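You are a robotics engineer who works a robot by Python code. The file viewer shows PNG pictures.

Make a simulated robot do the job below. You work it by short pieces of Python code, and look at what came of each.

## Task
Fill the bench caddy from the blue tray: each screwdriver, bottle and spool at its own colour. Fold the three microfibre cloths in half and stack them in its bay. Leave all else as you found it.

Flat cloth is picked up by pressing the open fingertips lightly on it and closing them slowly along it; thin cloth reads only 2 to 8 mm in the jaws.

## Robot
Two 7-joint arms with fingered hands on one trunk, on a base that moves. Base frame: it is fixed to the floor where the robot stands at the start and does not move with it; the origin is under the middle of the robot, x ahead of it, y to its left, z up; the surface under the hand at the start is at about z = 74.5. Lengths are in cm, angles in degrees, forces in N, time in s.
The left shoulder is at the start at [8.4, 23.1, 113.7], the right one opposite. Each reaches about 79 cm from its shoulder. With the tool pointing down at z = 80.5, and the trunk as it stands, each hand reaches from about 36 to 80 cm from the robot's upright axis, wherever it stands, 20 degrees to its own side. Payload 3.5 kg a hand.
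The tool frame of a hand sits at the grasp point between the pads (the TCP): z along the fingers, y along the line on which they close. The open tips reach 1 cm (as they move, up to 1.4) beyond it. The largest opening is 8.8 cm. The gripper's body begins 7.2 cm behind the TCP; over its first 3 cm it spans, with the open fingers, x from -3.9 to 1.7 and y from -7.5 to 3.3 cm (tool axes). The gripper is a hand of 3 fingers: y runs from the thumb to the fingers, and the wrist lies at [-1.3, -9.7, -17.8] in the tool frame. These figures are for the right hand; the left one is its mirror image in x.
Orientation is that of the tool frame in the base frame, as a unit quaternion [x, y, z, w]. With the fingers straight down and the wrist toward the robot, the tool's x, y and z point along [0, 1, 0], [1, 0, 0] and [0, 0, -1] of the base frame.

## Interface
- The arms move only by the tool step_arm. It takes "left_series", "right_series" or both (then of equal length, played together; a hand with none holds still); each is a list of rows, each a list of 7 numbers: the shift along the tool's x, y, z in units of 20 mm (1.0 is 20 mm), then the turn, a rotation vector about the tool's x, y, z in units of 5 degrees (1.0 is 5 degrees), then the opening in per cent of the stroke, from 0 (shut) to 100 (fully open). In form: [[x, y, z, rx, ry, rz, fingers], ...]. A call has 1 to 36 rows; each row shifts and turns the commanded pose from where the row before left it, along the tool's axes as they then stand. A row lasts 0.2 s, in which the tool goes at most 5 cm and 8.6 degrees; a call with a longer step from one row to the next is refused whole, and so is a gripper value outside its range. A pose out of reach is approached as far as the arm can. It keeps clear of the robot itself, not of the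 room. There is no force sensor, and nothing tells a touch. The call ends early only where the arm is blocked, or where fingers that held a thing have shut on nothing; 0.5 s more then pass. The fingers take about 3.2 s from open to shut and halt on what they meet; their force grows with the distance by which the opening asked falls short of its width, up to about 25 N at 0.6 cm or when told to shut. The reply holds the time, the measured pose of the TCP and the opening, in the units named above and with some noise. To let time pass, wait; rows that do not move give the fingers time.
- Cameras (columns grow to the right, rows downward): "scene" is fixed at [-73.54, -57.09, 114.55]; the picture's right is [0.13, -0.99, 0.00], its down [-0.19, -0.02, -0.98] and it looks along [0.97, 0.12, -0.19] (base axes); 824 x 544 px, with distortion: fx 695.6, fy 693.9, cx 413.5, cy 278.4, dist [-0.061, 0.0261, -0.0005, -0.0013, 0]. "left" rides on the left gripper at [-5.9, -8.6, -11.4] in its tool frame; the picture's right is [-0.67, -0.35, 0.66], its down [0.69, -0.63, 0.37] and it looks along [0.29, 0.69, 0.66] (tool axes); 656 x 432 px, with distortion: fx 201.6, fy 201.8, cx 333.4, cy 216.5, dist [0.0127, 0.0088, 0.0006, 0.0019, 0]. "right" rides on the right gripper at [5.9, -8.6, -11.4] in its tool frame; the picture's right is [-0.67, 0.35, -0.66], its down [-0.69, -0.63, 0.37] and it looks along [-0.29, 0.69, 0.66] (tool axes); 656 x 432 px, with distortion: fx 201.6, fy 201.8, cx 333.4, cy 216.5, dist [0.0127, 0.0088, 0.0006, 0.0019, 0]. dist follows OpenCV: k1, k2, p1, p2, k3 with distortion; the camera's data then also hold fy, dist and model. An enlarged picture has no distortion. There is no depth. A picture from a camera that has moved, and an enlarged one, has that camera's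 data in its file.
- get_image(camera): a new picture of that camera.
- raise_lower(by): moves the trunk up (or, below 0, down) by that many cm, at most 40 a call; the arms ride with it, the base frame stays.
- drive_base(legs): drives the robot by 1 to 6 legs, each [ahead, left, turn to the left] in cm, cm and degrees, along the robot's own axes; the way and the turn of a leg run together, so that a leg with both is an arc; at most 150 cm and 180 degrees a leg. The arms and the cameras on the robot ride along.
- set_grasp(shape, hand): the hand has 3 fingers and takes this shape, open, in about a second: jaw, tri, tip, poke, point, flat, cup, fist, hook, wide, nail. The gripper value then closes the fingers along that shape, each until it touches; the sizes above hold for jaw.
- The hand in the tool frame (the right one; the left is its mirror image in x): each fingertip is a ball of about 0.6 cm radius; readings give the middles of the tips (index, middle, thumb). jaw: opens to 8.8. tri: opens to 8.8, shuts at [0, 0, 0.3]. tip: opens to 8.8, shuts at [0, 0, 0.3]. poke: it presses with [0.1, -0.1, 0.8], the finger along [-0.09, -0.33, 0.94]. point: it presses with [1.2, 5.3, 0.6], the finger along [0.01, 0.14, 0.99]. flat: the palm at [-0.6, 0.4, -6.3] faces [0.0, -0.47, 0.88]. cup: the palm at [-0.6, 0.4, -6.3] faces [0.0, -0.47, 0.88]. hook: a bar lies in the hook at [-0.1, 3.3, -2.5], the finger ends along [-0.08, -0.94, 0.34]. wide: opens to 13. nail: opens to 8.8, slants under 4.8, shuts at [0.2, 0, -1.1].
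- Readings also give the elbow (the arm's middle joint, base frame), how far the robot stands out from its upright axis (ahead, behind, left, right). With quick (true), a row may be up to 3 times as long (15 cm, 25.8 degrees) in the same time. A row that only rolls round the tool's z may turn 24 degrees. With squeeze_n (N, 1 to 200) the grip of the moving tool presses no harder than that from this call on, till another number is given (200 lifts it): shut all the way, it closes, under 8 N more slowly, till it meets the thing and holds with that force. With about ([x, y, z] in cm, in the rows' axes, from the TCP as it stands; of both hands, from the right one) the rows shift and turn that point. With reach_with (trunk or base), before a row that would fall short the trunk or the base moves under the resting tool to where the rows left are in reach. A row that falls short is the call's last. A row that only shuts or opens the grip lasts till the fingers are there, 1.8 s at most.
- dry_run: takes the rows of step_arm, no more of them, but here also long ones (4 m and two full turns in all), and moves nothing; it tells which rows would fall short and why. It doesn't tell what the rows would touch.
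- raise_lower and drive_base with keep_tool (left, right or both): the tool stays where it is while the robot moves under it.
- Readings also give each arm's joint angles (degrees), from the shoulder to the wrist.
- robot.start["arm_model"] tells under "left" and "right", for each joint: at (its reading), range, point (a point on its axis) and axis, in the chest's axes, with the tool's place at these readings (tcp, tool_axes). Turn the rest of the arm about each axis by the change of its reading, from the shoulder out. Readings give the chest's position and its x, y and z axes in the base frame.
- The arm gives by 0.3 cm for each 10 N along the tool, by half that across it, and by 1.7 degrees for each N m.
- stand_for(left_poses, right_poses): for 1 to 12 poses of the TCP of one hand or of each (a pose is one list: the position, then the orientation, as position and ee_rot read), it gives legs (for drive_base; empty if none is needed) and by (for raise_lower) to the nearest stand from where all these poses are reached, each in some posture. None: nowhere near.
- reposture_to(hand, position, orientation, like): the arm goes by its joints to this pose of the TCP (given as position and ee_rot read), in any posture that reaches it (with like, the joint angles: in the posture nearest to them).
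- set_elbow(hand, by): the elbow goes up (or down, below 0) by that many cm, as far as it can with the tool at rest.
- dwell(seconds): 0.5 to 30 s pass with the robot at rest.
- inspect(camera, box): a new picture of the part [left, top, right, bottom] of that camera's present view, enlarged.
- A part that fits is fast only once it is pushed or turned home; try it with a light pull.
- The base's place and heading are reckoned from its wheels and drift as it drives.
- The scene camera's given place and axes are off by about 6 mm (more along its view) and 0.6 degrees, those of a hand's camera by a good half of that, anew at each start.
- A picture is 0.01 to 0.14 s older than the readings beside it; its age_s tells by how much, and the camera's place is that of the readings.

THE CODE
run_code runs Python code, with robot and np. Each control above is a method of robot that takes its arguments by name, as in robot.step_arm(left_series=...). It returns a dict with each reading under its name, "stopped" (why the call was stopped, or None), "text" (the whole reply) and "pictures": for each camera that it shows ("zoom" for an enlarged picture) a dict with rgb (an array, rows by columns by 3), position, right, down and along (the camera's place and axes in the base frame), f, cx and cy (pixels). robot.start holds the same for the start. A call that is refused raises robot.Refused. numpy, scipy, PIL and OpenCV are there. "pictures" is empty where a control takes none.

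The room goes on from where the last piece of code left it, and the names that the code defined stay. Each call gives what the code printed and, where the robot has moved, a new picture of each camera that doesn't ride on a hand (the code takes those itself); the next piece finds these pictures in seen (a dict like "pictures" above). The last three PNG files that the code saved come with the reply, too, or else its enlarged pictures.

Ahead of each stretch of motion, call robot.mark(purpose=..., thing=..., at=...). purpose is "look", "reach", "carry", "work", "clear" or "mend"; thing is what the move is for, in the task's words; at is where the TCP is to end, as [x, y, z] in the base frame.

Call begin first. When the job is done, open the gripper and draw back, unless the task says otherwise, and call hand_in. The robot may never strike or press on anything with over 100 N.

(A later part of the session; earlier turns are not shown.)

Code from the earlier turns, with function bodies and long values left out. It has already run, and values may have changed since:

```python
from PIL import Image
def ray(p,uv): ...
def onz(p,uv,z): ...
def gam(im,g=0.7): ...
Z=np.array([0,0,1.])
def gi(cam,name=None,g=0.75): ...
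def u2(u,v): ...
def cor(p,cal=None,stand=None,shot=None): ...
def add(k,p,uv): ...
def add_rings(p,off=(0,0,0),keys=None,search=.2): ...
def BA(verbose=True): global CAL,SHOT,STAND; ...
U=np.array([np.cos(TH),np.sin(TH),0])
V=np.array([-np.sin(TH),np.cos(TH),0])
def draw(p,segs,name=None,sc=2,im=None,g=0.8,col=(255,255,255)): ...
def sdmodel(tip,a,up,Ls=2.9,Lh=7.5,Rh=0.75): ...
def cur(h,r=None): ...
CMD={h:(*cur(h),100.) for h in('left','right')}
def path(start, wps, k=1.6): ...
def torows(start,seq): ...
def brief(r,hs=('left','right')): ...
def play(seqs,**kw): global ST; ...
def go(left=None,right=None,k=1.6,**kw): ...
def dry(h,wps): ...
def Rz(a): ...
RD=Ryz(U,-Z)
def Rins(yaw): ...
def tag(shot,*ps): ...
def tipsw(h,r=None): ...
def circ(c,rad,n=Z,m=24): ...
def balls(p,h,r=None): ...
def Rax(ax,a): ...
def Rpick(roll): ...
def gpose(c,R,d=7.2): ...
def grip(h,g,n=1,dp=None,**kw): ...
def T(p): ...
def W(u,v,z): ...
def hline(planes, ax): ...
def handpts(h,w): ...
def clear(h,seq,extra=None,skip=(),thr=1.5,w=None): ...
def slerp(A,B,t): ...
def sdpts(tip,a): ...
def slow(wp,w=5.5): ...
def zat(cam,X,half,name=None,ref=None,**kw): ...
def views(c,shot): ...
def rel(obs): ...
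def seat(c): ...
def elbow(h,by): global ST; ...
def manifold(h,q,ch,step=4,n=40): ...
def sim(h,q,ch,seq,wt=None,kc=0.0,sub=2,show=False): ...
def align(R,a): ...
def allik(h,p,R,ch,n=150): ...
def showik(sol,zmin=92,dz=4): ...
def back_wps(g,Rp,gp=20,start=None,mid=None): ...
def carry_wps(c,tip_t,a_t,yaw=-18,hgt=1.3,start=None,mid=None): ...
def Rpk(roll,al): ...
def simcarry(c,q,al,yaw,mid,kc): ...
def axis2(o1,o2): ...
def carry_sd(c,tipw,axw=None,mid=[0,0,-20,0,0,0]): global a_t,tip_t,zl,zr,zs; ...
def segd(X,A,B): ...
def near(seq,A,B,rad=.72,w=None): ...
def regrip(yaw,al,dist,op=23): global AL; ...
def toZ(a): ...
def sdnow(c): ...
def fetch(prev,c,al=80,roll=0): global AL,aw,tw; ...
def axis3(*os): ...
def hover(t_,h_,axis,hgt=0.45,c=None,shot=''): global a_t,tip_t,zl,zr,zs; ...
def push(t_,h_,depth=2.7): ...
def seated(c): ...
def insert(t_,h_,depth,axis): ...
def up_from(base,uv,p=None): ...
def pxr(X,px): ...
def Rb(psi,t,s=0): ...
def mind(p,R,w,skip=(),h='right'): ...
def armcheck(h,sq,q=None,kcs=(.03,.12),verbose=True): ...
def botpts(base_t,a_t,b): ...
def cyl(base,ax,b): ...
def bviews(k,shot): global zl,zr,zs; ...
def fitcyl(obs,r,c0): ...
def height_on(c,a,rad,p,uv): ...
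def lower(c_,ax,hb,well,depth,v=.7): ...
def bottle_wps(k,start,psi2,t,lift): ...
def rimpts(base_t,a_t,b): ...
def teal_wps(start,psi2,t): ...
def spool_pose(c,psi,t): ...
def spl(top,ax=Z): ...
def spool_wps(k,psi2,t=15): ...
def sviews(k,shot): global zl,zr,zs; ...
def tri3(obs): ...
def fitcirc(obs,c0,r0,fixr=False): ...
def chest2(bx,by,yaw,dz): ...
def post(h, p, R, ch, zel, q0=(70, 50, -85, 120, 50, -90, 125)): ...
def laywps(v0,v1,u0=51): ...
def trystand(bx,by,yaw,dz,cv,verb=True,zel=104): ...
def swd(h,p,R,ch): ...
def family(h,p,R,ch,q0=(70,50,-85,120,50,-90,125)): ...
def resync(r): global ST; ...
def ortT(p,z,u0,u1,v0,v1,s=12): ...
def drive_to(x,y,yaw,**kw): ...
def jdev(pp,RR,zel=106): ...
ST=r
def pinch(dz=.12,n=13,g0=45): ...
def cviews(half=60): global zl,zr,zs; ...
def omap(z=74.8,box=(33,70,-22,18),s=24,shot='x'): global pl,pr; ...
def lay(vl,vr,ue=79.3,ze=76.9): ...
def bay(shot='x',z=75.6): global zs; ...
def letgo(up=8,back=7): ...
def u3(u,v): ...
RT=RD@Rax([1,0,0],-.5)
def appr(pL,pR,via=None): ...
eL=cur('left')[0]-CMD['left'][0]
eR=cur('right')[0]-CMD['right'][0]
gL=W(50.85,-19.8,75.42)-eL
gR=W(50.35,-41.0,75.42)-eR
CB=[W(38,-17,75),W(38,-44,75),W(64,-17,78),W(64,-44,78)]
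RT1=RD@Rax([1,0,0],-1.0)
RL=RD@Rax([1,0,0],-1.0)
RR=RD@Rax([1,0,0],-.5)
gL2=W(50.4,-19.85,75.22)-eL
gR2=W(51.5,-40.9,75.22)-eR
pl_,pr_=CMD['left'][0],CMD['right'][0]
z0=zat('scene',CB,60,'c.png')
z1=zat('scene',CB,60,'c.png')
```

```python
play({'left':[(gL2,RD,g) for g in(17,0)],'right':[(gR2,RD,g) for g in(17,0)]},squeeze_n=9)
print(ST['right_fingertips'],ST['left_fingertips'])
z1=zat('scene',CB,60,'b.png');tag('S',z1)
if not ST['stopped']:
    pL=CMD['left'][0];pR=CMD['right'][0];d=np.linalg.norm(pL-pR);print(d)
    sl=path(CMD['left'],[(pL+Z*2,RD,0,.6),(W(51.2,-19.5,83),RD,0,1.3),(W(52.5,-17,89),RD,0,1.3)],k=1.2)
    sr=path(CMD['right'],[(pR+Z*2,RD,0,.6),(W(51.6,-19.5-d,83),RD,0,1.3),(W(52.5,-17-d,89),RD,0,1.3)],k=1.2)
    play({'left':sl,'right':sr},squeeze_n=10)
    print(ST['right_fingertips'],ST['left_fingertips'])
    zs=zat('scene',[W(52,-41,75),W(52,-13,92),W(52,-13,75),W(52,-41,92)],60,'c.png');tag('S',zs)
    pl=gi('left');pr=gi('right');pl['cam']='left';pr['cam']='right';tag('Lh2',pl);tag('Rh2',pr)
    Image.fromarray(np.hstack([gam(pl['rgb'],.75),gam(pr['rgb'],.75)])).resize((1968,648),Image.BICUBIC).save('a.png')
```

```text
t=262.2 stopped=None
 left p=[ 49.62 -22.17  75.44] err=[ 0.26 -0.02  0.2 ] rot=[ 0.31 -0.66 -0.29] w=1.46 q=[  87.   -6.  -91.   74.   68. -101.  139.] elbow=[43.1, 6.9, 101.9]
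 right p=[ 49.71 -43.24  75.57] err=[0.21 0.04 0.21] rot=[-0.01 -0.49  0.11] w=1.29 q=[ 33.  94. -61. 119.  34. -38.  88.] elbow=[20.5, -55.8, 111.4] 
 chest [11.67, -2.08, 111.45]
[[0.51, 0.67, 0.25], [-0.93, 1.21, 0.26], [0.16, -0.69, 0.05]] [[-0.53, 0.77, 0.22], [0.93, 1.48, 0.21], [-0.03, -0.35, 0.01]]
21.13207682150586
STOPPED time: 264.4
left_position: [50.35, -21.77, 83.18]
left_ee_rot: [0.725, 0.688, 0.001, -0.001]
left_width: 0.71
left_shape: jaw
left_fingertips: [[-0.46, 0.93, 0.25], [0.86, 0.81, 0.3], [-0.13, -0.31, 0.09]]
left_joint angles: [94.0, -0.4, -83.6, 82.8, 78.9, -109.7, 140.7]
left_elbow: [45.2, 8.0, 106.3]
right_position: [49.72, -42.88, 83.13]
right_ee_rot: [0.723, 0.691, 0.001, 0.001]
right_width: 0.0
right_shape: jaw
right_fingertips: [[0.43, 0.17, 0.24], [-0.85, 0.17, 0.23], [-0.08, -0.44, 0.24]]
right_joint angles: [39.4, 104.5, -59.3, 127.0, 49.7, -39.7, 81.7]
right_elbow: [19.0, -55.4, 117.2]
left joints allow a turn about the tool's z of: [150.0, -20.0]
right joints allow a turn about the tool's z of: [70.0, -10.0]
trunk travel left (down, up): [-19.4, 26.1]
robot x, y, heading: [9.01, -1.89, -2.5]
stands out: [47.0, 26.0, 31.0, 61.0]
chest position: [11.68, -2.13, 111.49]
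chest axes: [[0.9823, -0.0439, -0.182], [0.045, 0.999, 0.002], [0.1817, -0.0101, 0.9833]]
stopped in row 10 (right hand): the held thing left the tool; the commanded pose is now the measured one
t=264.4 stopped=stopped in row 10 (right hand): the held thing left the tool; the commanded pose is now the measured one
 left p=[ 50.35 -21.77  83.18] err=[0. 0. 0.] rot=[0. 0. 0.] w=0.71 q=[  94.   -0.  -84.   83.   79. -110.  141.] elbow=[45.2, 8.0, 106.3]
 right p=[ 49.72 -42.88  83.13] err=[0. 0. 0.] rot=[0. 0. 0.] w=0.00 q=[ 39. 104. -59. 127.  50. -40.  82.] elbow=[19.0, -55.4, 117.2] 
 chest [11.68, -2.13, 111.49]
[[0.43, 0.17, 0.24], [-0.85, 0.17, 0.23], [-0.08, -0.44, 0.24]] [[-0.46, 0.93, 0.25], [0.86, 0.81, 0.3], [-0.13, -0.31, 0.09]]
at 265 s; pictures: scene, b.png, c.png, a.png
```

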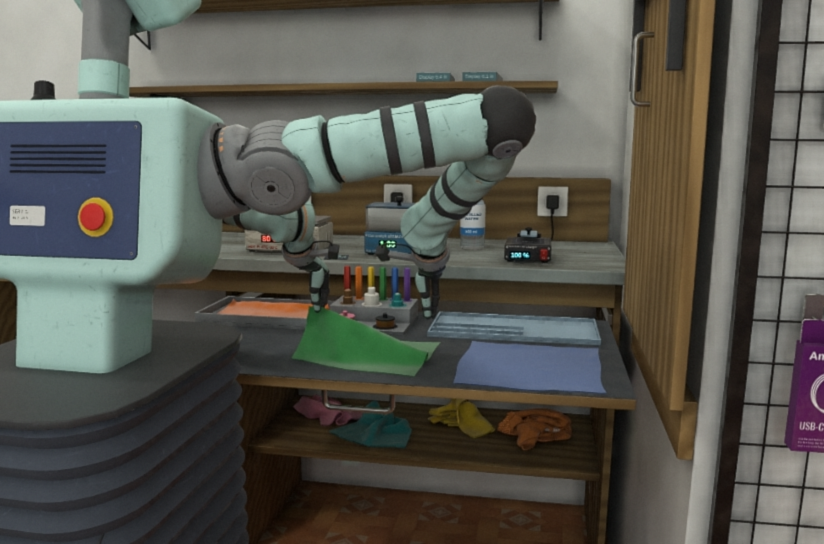

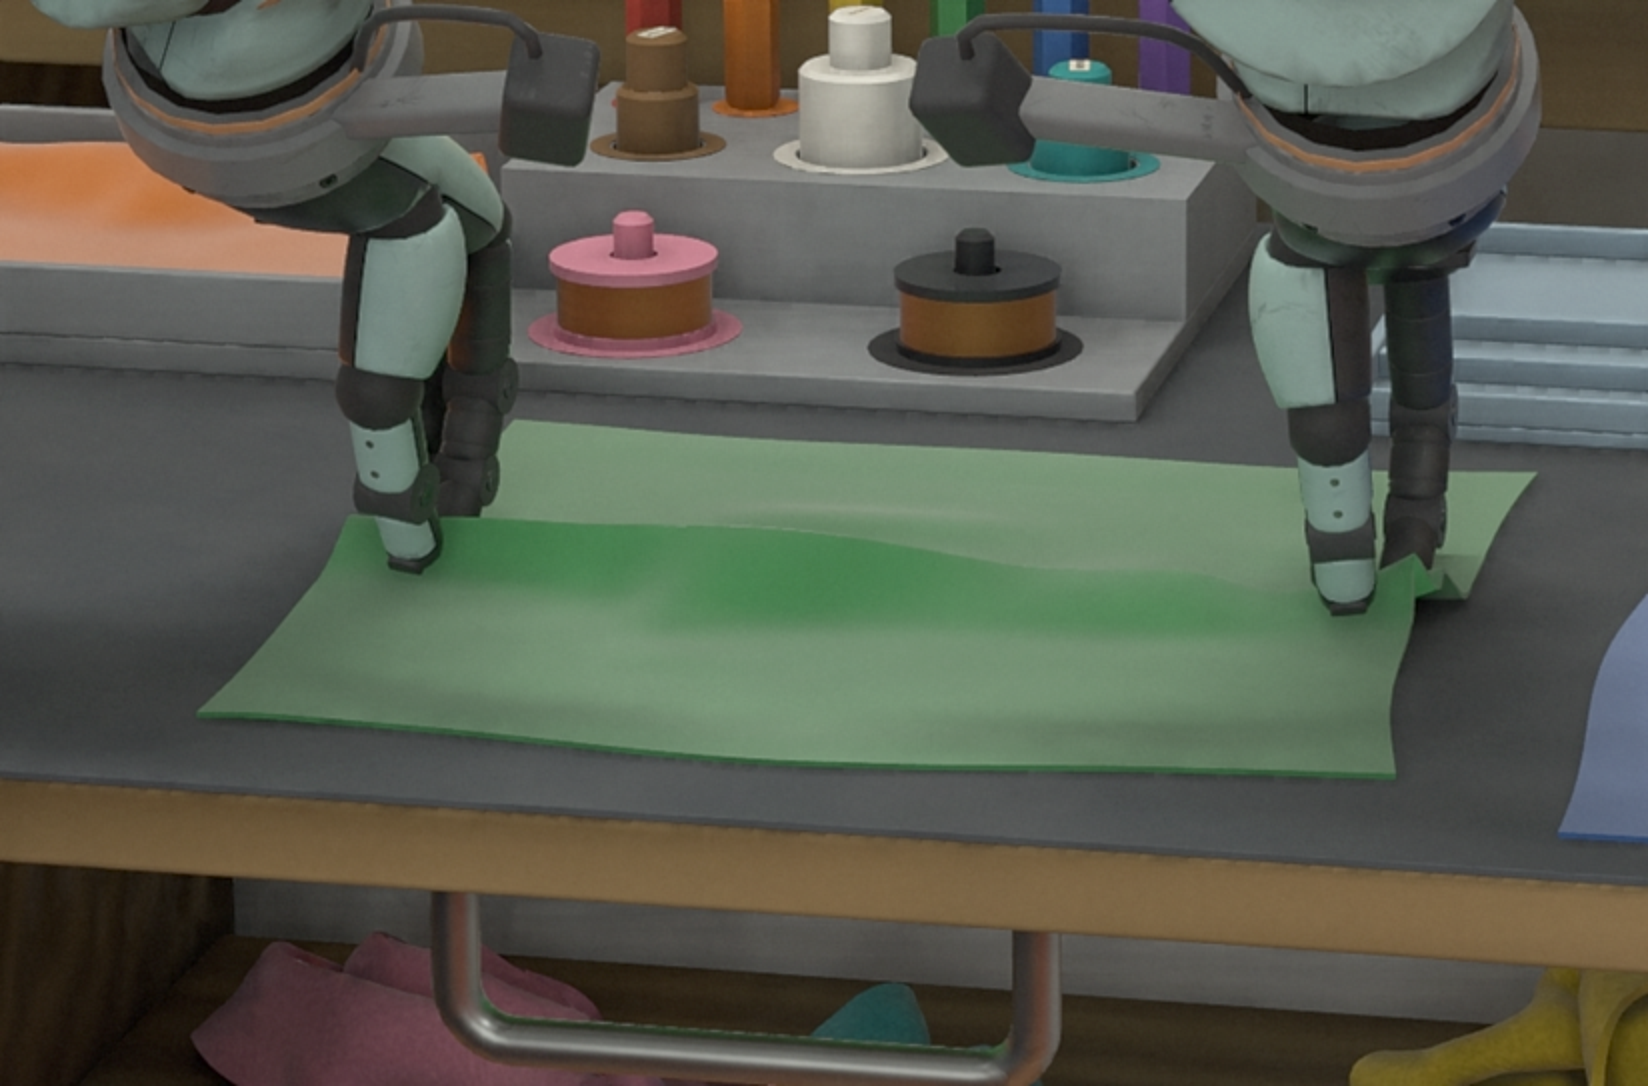

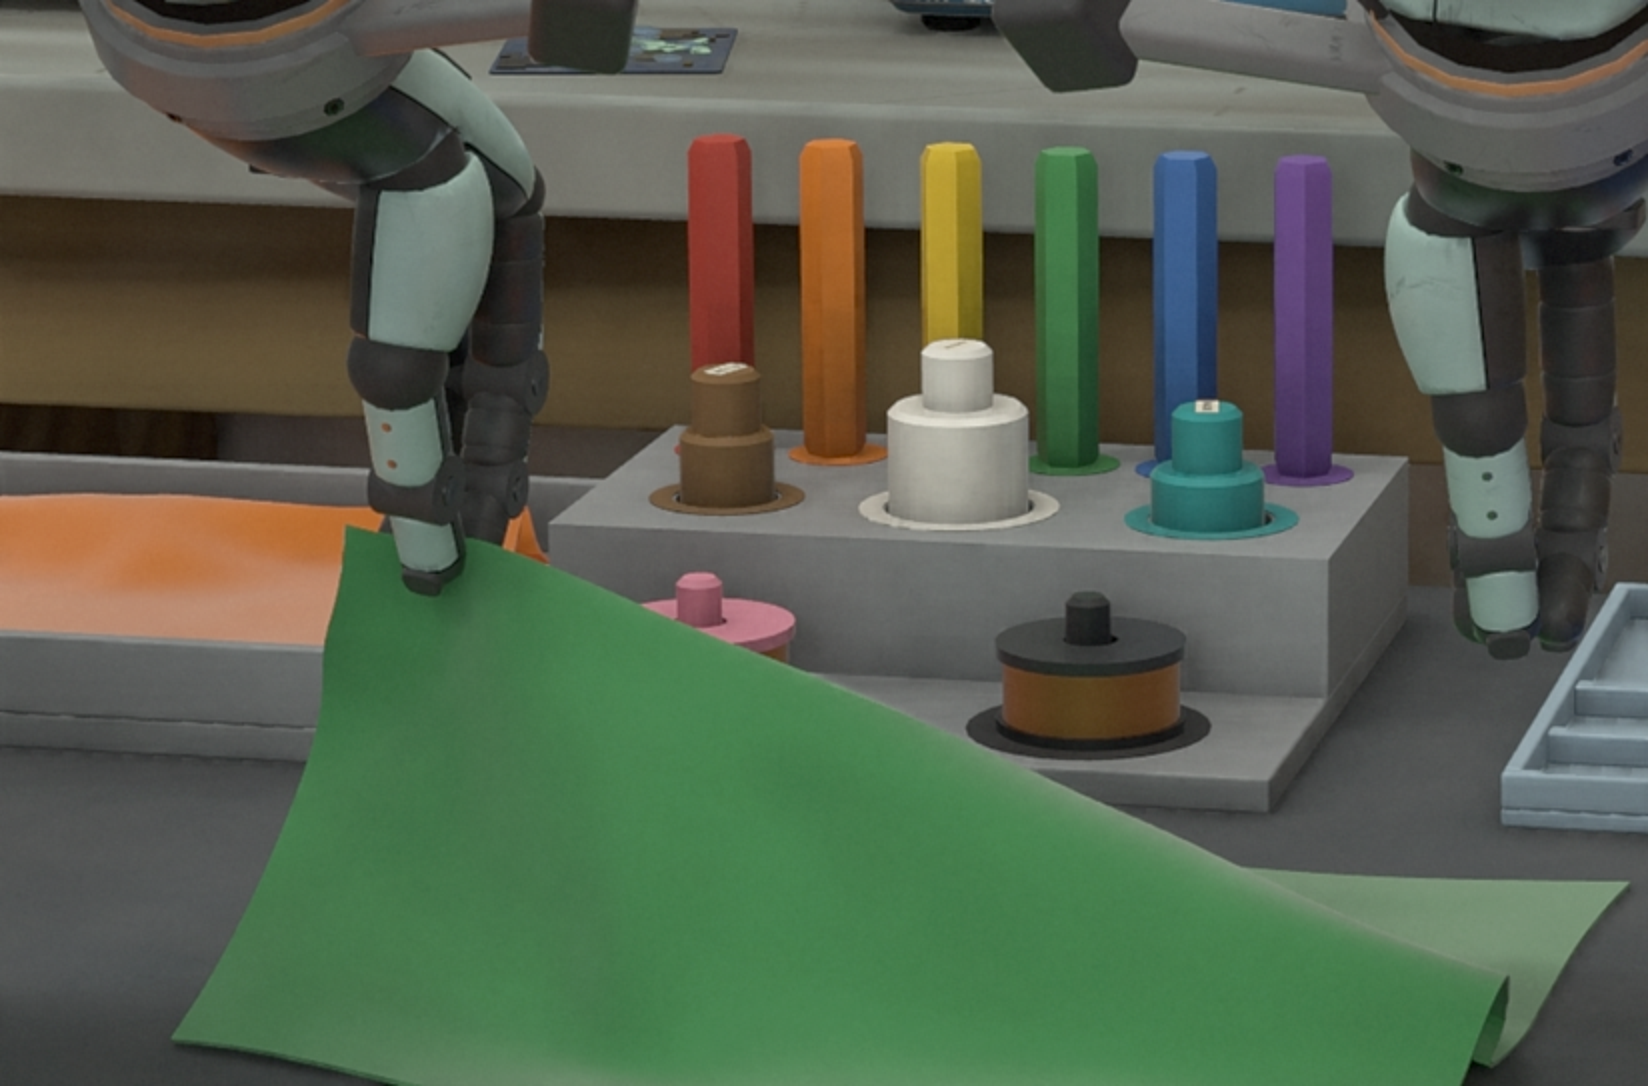

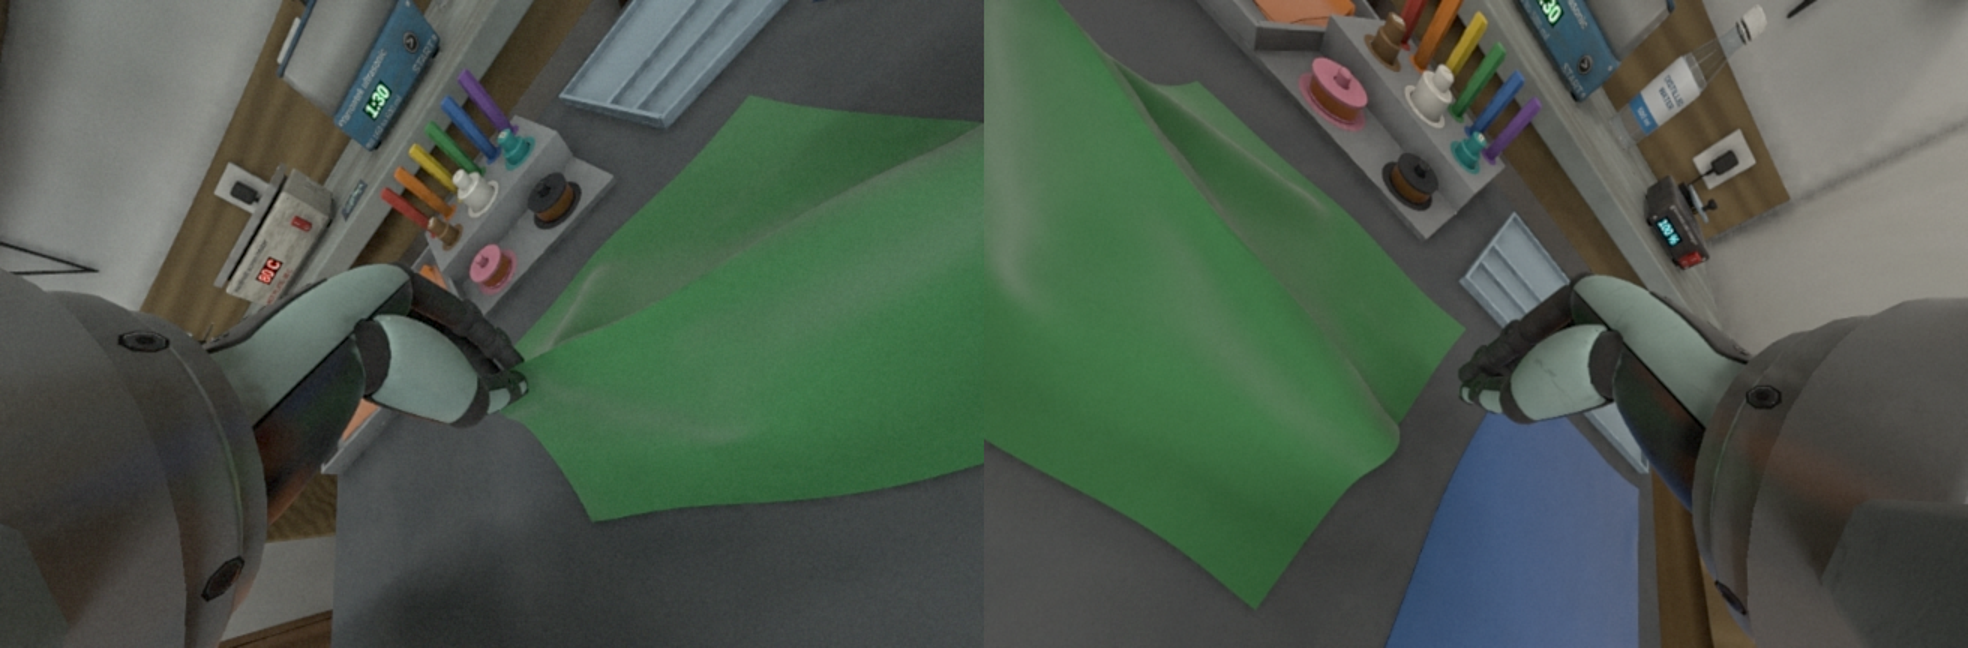

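```python
zr=zat('right',[W(40,-42,75),W(61,-42,75),W(51,-35,79)],60,'a.png');tag('Rh2',zr)
zs=zat('scene',[W(40,-43,75),W(61,-43,75),W(51,-35,79)],40,'b.png');tag('S',zs)
print('far',T(onz(cor(pr),u2(*u3(1466-984,328)),74.8)),'near',T(onz(cor(pr),u2(*u3(1256-984,609)),74.8)))
print('far-left',T(onz(cor(pr),u2(*u3(1199-984,82)),74.8)),'near-left',T(onz(cor(pl),u2(*u3(593,521)),74.8)))
print(T(cur('left')[0]),T(cur('right')[0]))
```

```text
far [ 61.82 -41.58  74.8 ] near [ 40.88 -40.12  74.8 ]
far-left [ 60.37 -16.72  74.8 ] near-left [ 46.14 -15.81  74.8 ]
[ 51.32 -19.37  83.18] [ 51.69 -40.48  83.13]
at 265 s; pictures: a.png, b.png
```

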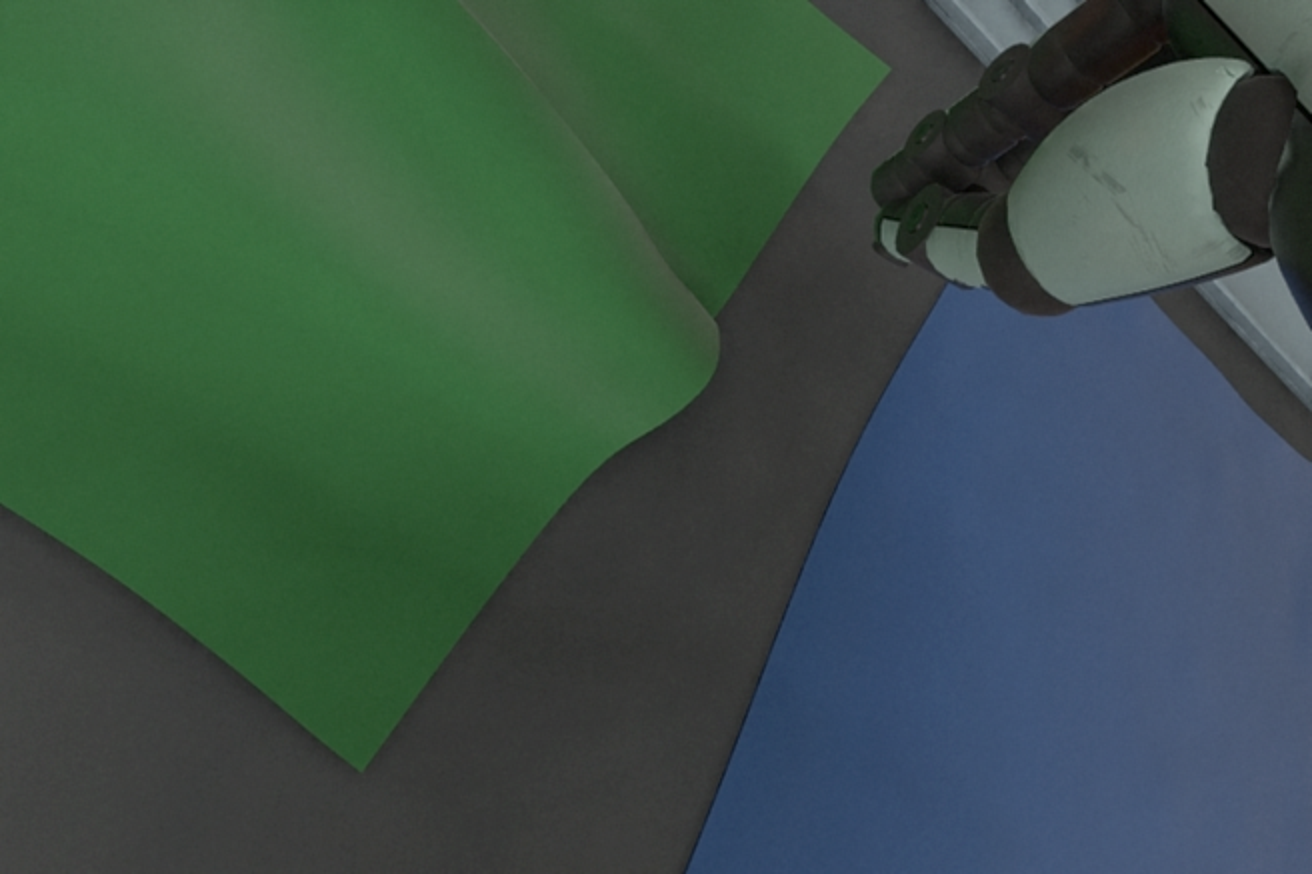

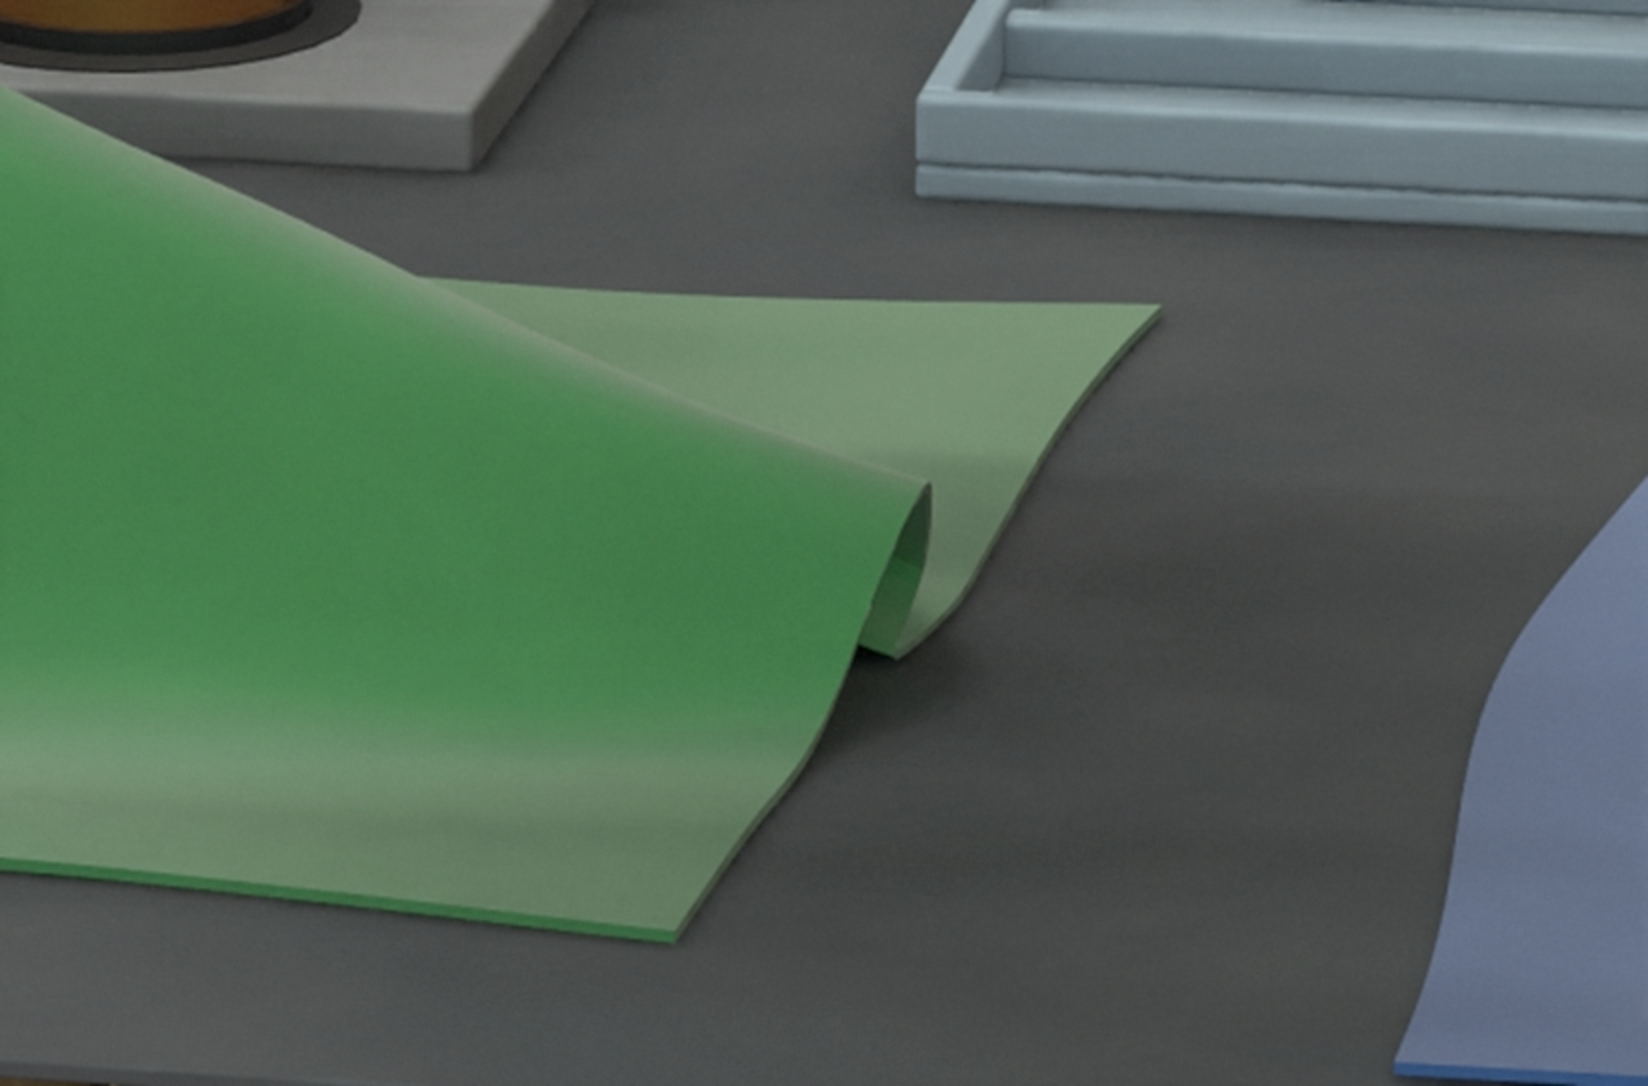

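```python
def dens(pts,n=30):
    pts=np.array(pts,float);return np.concatenate([np.linspace(a,b,n,endpoint=False) for a,b in zip(pts[:-1],pts[1:])]+[pts[-1:]])
def match(pa,A,pb,B):
    ca,cb=cor(pa),cor(pb);RB=[ray(cb,u2(*uv)) for uv in dens(B)];out=[]
    for uv in A:
        o,d=ray(ca,u2(*uv));best=None
        for o2,d2 in RB:
            t=np.linalg.lstsq(np.c_[d,-d2],o2-o,rcond=None)[0];x1=o+d*t[0];x2=o2+d2*t[1];e=np.linalg.norm(x1-x2)
            if best is None or e<best[0]: best=(e,(x1+x2)/2)
        out.append(best[1]);print(uv,T(best[1]).round(2),round(best[0],2))
    return np.array(out)
E=match(zs,[(677,932),(735,850),(800,770),(830,715),(858,645),(880,580),(905,520),(927,483)],zr,[(362,773),(450,650),(540,535),(580,482),(620,450),(670,420),(705,388),(719,355),(716,320)])
print(np.cumsum(np.linalg.norm(np.diff(E,axis=0),axis=1)))
for uv in [(897,655),(935,625),(965,590),(1020,490),(1161,305)]: print(T(onz(cor(zs),u2(*uv),74.85)).round(2))
for uv in [(800,435),(700,402),(500,310),(200,178)]:
    o,d=ray(cor(zs),u2(*uv));t=(51-T(o)[0])/T(d)[0];print('crest at u=51',T(o+d*t).round(2))
for uv in [(690,285),(600,165),(470,10)]:
    o,d=ray(cor(zr),u2(*uv));print('sil',[T(o+d*(z-o[2])/d[2]).round(1) for z in(76,77,78,79)])
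```

```text
(677, 932) [ 40.83 -40.07  74.73] 0.13
(735, 850) [ 42.88 -40.19  74.83] 0.0
(800, 770) [ 45.23 -40.4   74.86] 0.0
(830, 715) [ 46.3  -40.5   75.07] 0.01
(858, 645) [ 46.98 -40.66  75.57] 0.01
(880, 580) [ 47.38 -40.8   76.11] 0.01
(905, 520) [ 47.91 -40.96  76.56] 0.0
(927, 483) [ 49.84 -40.86  76.35] 0.0
[2.05 4.42 5.51 6.37 7.05 7.76 9.71]
[ 48.94 -40.72  74.85]
[ 49.96 -40.93  74.85]
[ 51.14 -41.05  74.85]
[ 54.57 -41.06  74.85]
[ 61.48 -41.52  74.85]
crest at u=51 [ 51.   -39.39  76.4 ]
crest at u=51 [ 51.   -38.37  76.68]
crest at u=51 [ 51.   -36.33  77.52]
crest at u=51 [ 51.   -33.26  78.72]
sil [array([ 50.5, -39.7,  76. ]), array([ 50.1, -39.4,  77. ]), array([ 49.7, -39.1,  78. ]), array([ 49.3, -38.8,  79. ])]
sil [array([ 51.4, -36.1,  76. ]), array([ 51., -36.,  77.]), array([ 50.5, -35.9,  78. ]), array([ 50.1, -35.8,  79. ])]
sil [array([ 52.3, -31.5,  76. ]), array([ 51.8, -31.6,  77. ]), array([ 51.3, -31.8,  78. ]), array([ 50.8, -31.9,  79. ])]
at 265 s; pictures: none, as the robot has not moved
```

```python
a=W(59.0,-39.5,75.45);b_=W(62.7,-39.9,75.45)
robot.mark(purpose='mend',thing='green microfibre cloth',at=list(b_.round(1)))
sq=path(CMD['right'],[(a+Z*2.5-U*.5,RD,14,2),(a+Z*.7,RD,14,1.2),(a,RD,14,.4)],k=1)
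sq+=path(sq[-1],[(b_,RD,14,.7)],k=.8)
sq+=path(sq[-1],[(b_+Z*1.5,RD,20,.8),(W(56,-39.3,80.5),RD,45,2)],k=1)
clear('right',sq,thr=1.5,skip=('table',));armcheck('right',sq,kcs=(.03,))
play({'right':sq})
pr=gi('right');pr['cam']='right';tag('Rg5',pr);Image.fromarray(ortT(pr,74.8,36,70,-48,-14,24)).save('a.png')
zs=zat('scene',[W(40,-43,75),W(66,-43,75),W(51,-33,79)],40,'b.png');tag('S',zs)
```

```text
clear right 25 {'trayF': (0.36, 'midD', 16), 'trayfloor': (0.85, 'midD', 16)}
  kc 0.03 q [ 40.  93. -56. 118.  55. -46.  76.] elb [ 22. -56. 112.] minz 106 minv -55 |q6|min 40 step 5 err 0.00
t=270.4 stopped=None
 right p=[ 54.12 -41.88  80.51] err=[0.04 0.02 0.01] rot=[-0.   -0.16  0.11] w=3.81 q=[ 42.  93. -58. 118.  53. -45.  77.] elbow=[22.3, -55.5, 112.2] 
 chest [11.72, -2.16, 111.49]
at 270 s; pictures: scene, a.png, b.png
```

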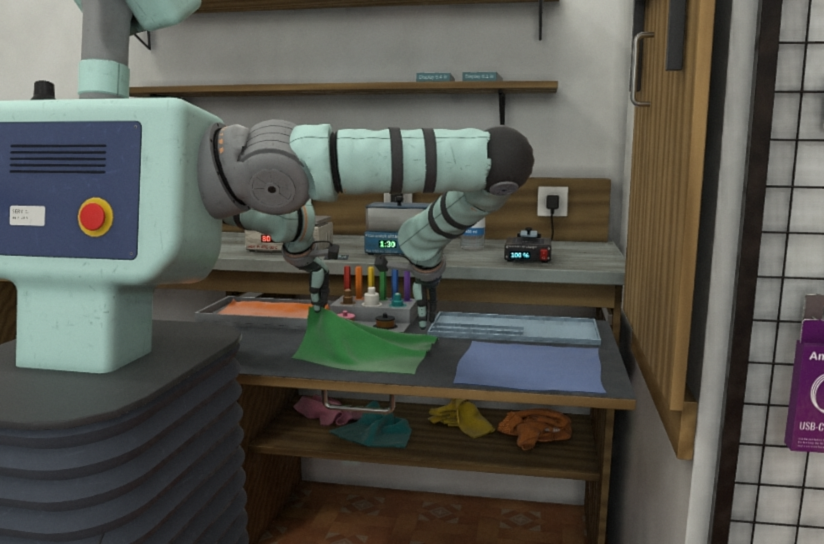

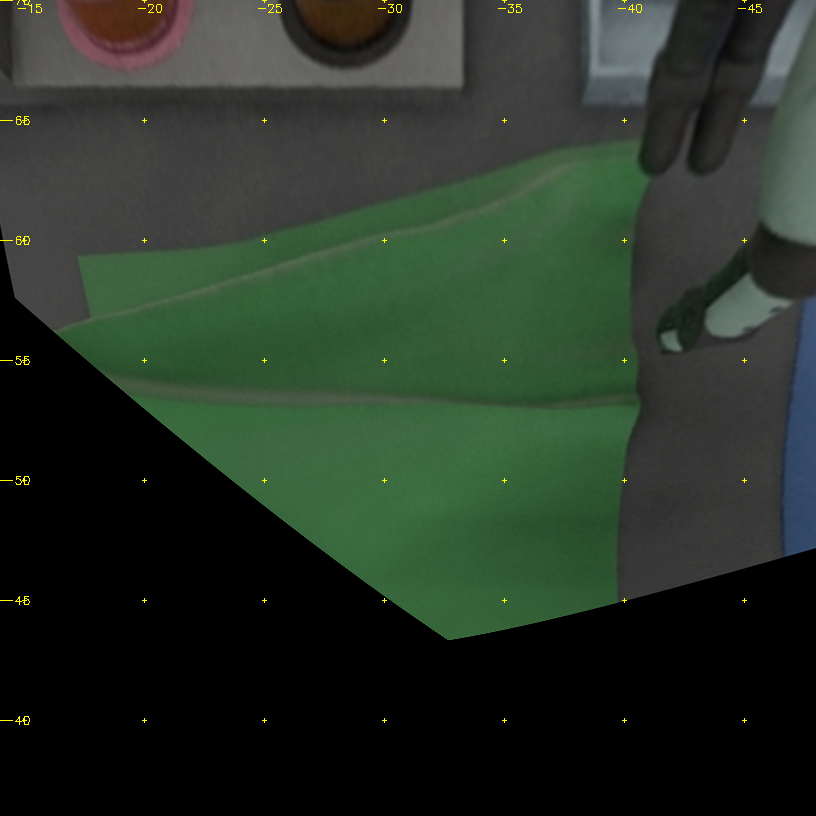

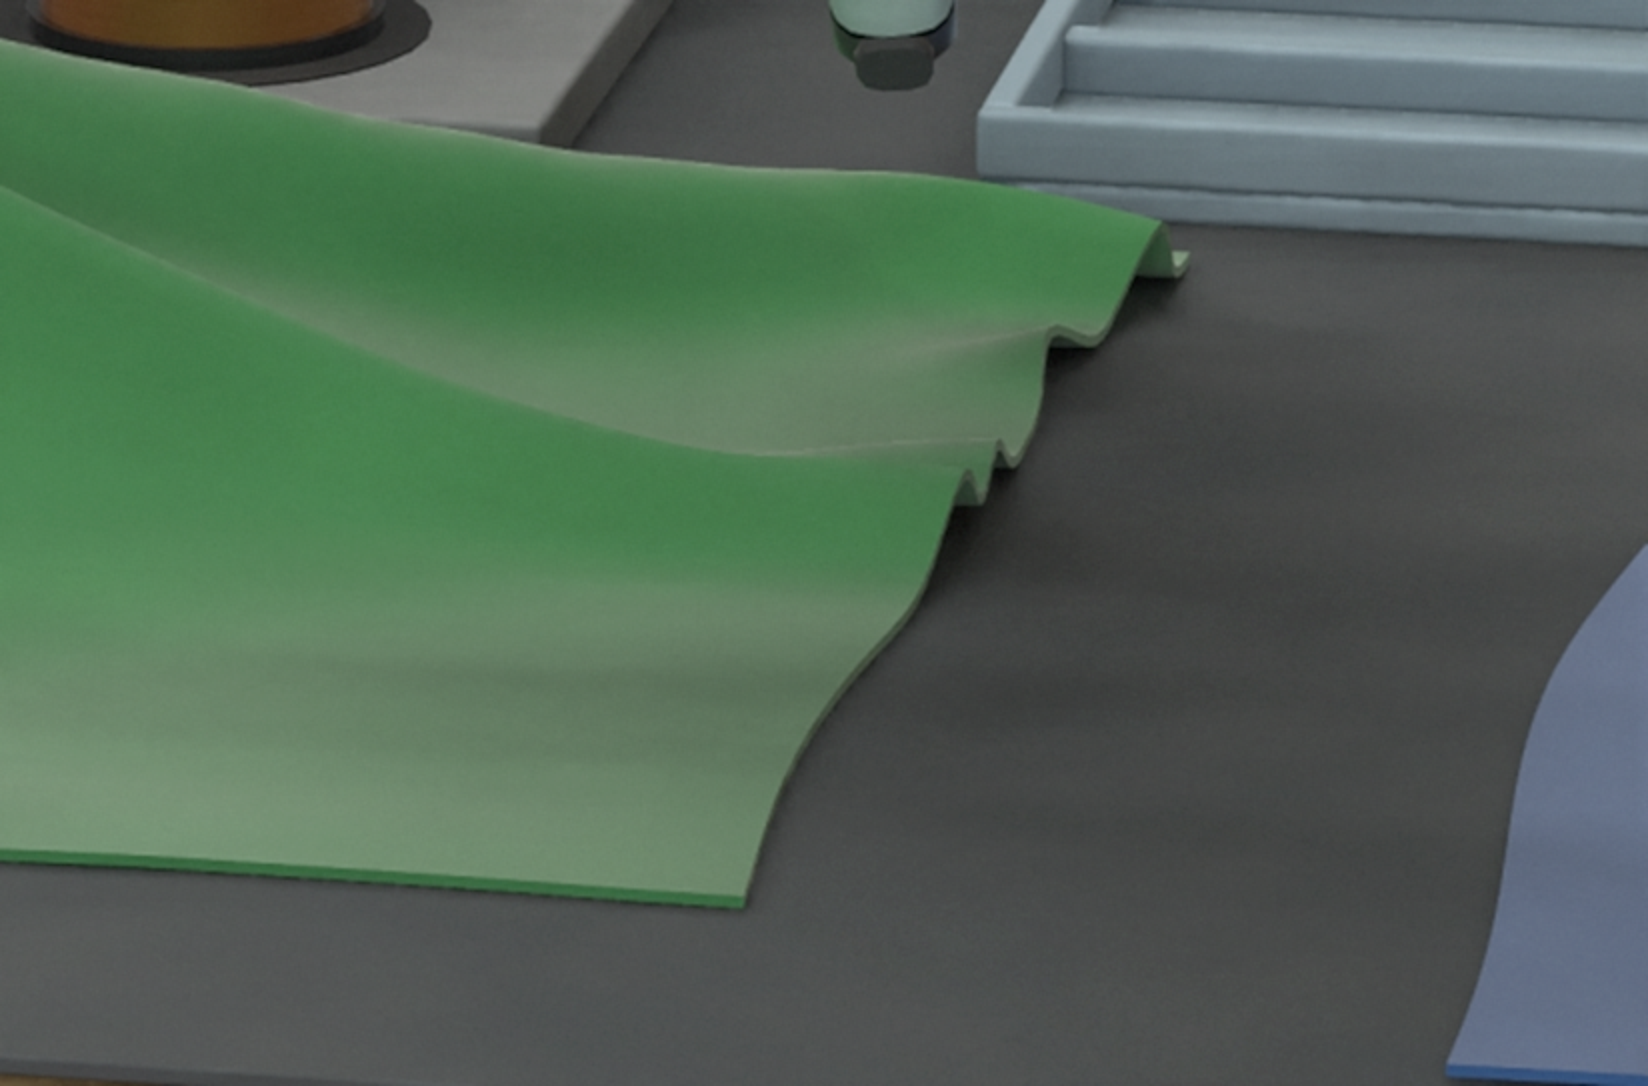

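```python
for nm,uv in dict(near=(745,897),foot=(915,603),v1=(982,499),v2=(1016,461),v3=(1099,339),v4=(1176,268),far=(1189,253)).items(): print(nm,T(onz(cor(zs),u2(*uv),74.82)).round(2))
zr=zat('right',[W(48,-41,75),W(64,-41,75),W(53,-36,76)],50,'a.png');tag('Rg5',zr)
draw(zr,[[W(u,-42,74.8),W(u,-37,74.8)] for u in range(46,66,2)],'a.png',col=(255,255,0),g=.6)
```

```text
near [ 41.56 -39.89  74.82]
foot [ 50.84 -39.95  74.82]
v1 [ 54.47 -40.04  74.82]
v2 [ 55.87 -40.17  74.82]
v3 [ 60.5  -40.34  74.82]
v4 [ 63.39 -40.75  74.82]
far [ 64.01 -40.81  74.82]
at 270 s; pictures: a.png
```

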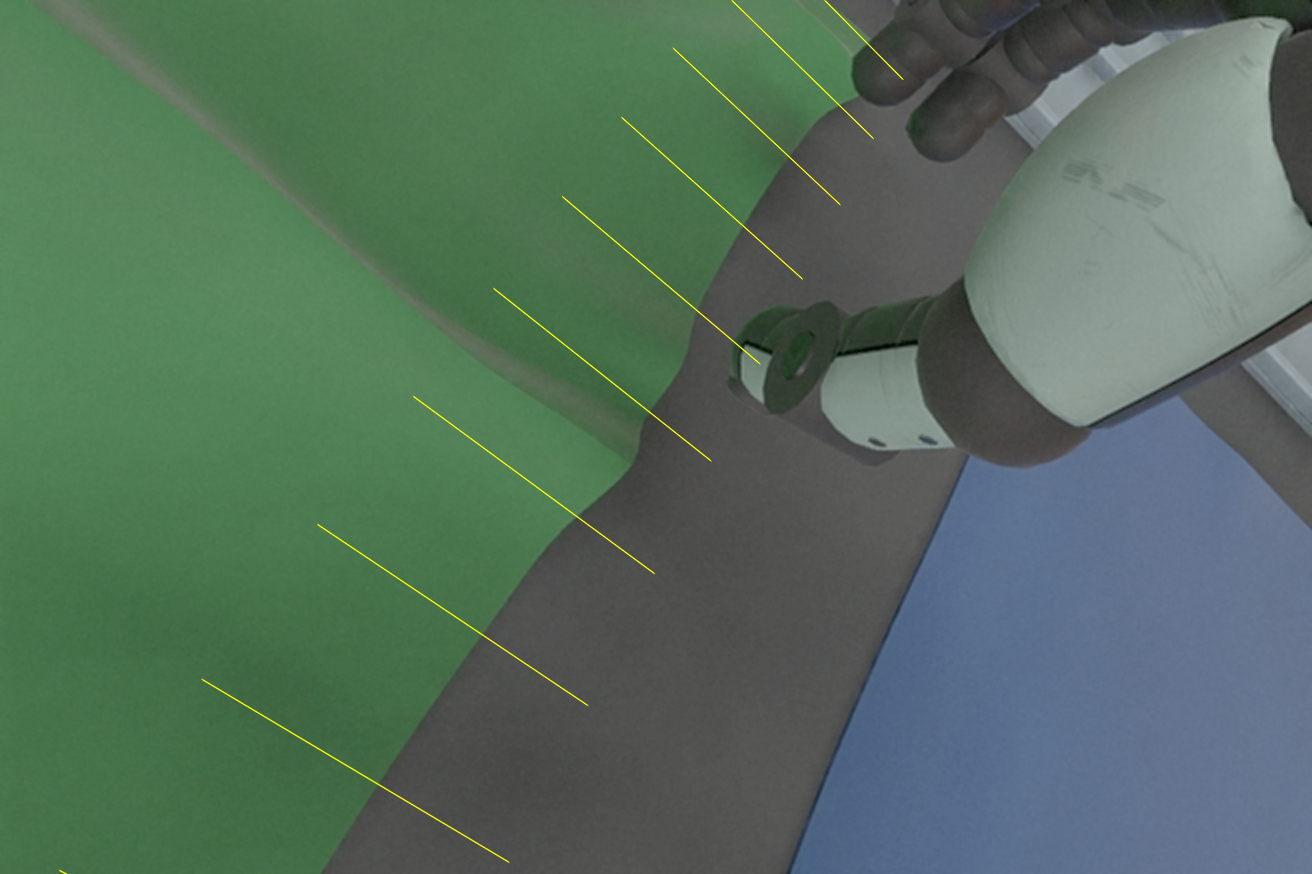

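```python
gR3=W(53.75,-38.0,75.35);RR=RD@Rax([1,0,0],-.5)
robot.mark(purpose='mend',thing='green microfibre cloth',at=list(gR3.round(1)))
go(right=[(gR3+Z*2.2,RR,33,1.5),(gR3+Z*.8,RR,33,1),(gR3,RR,33,.4)],k=1)
print(T(tipsw('right')).round(2))
PB=[gR3+U*4,gR3-U*4,gR3+V*3,gR3-V*3]
zs=zat('scene',PB,40,'a.png')
play({'right':[(gR3,RR,g) for g in(28.5,24,19.5)]},squeeze_n=9)
print(T(tipsw('right')).round(2))
zs=zat('scene',PB,40,'b.png');zr=zat('right',PB,45,'c.png')
```

```text
t=272.4 stopped=None
 right p=[ 51.95 -40.48  75.62] err=[0.06 0.02 0.27] rot=[0.02 0.34 0.11] w=2.74 q=[ 37.  88. -61. 118.  40. -46.  86.] elbow=[22.4, -55.4, 109.1] 
 chest [11.62, -2.1, 111.49]
[[ 55.75 -37.46  75.29]
 [ 55.8  -38.9   75.36]
 [ 51.83 -38.    75.37]]
t=273.7 stopped=None
 right p=[ 52.06 -40.48  75.51] err=[0.17 0.02 0.16] rot=[-0.07 -0.07  0.19] w=1.79 q=[ 36.  88. -60. 118.  39. -46.  87.] elbow=[22.4, -55.4, 109.0] 
 chest [11.72, -2.12, 111.48]
[[ 54.59 -37.46  75.43]
 [ 55.4  -39.03  75.33]
 [ 53.31 -37.84  75.51]]
at 274 s; pictures: scene, a.png, b.png, c.png
```

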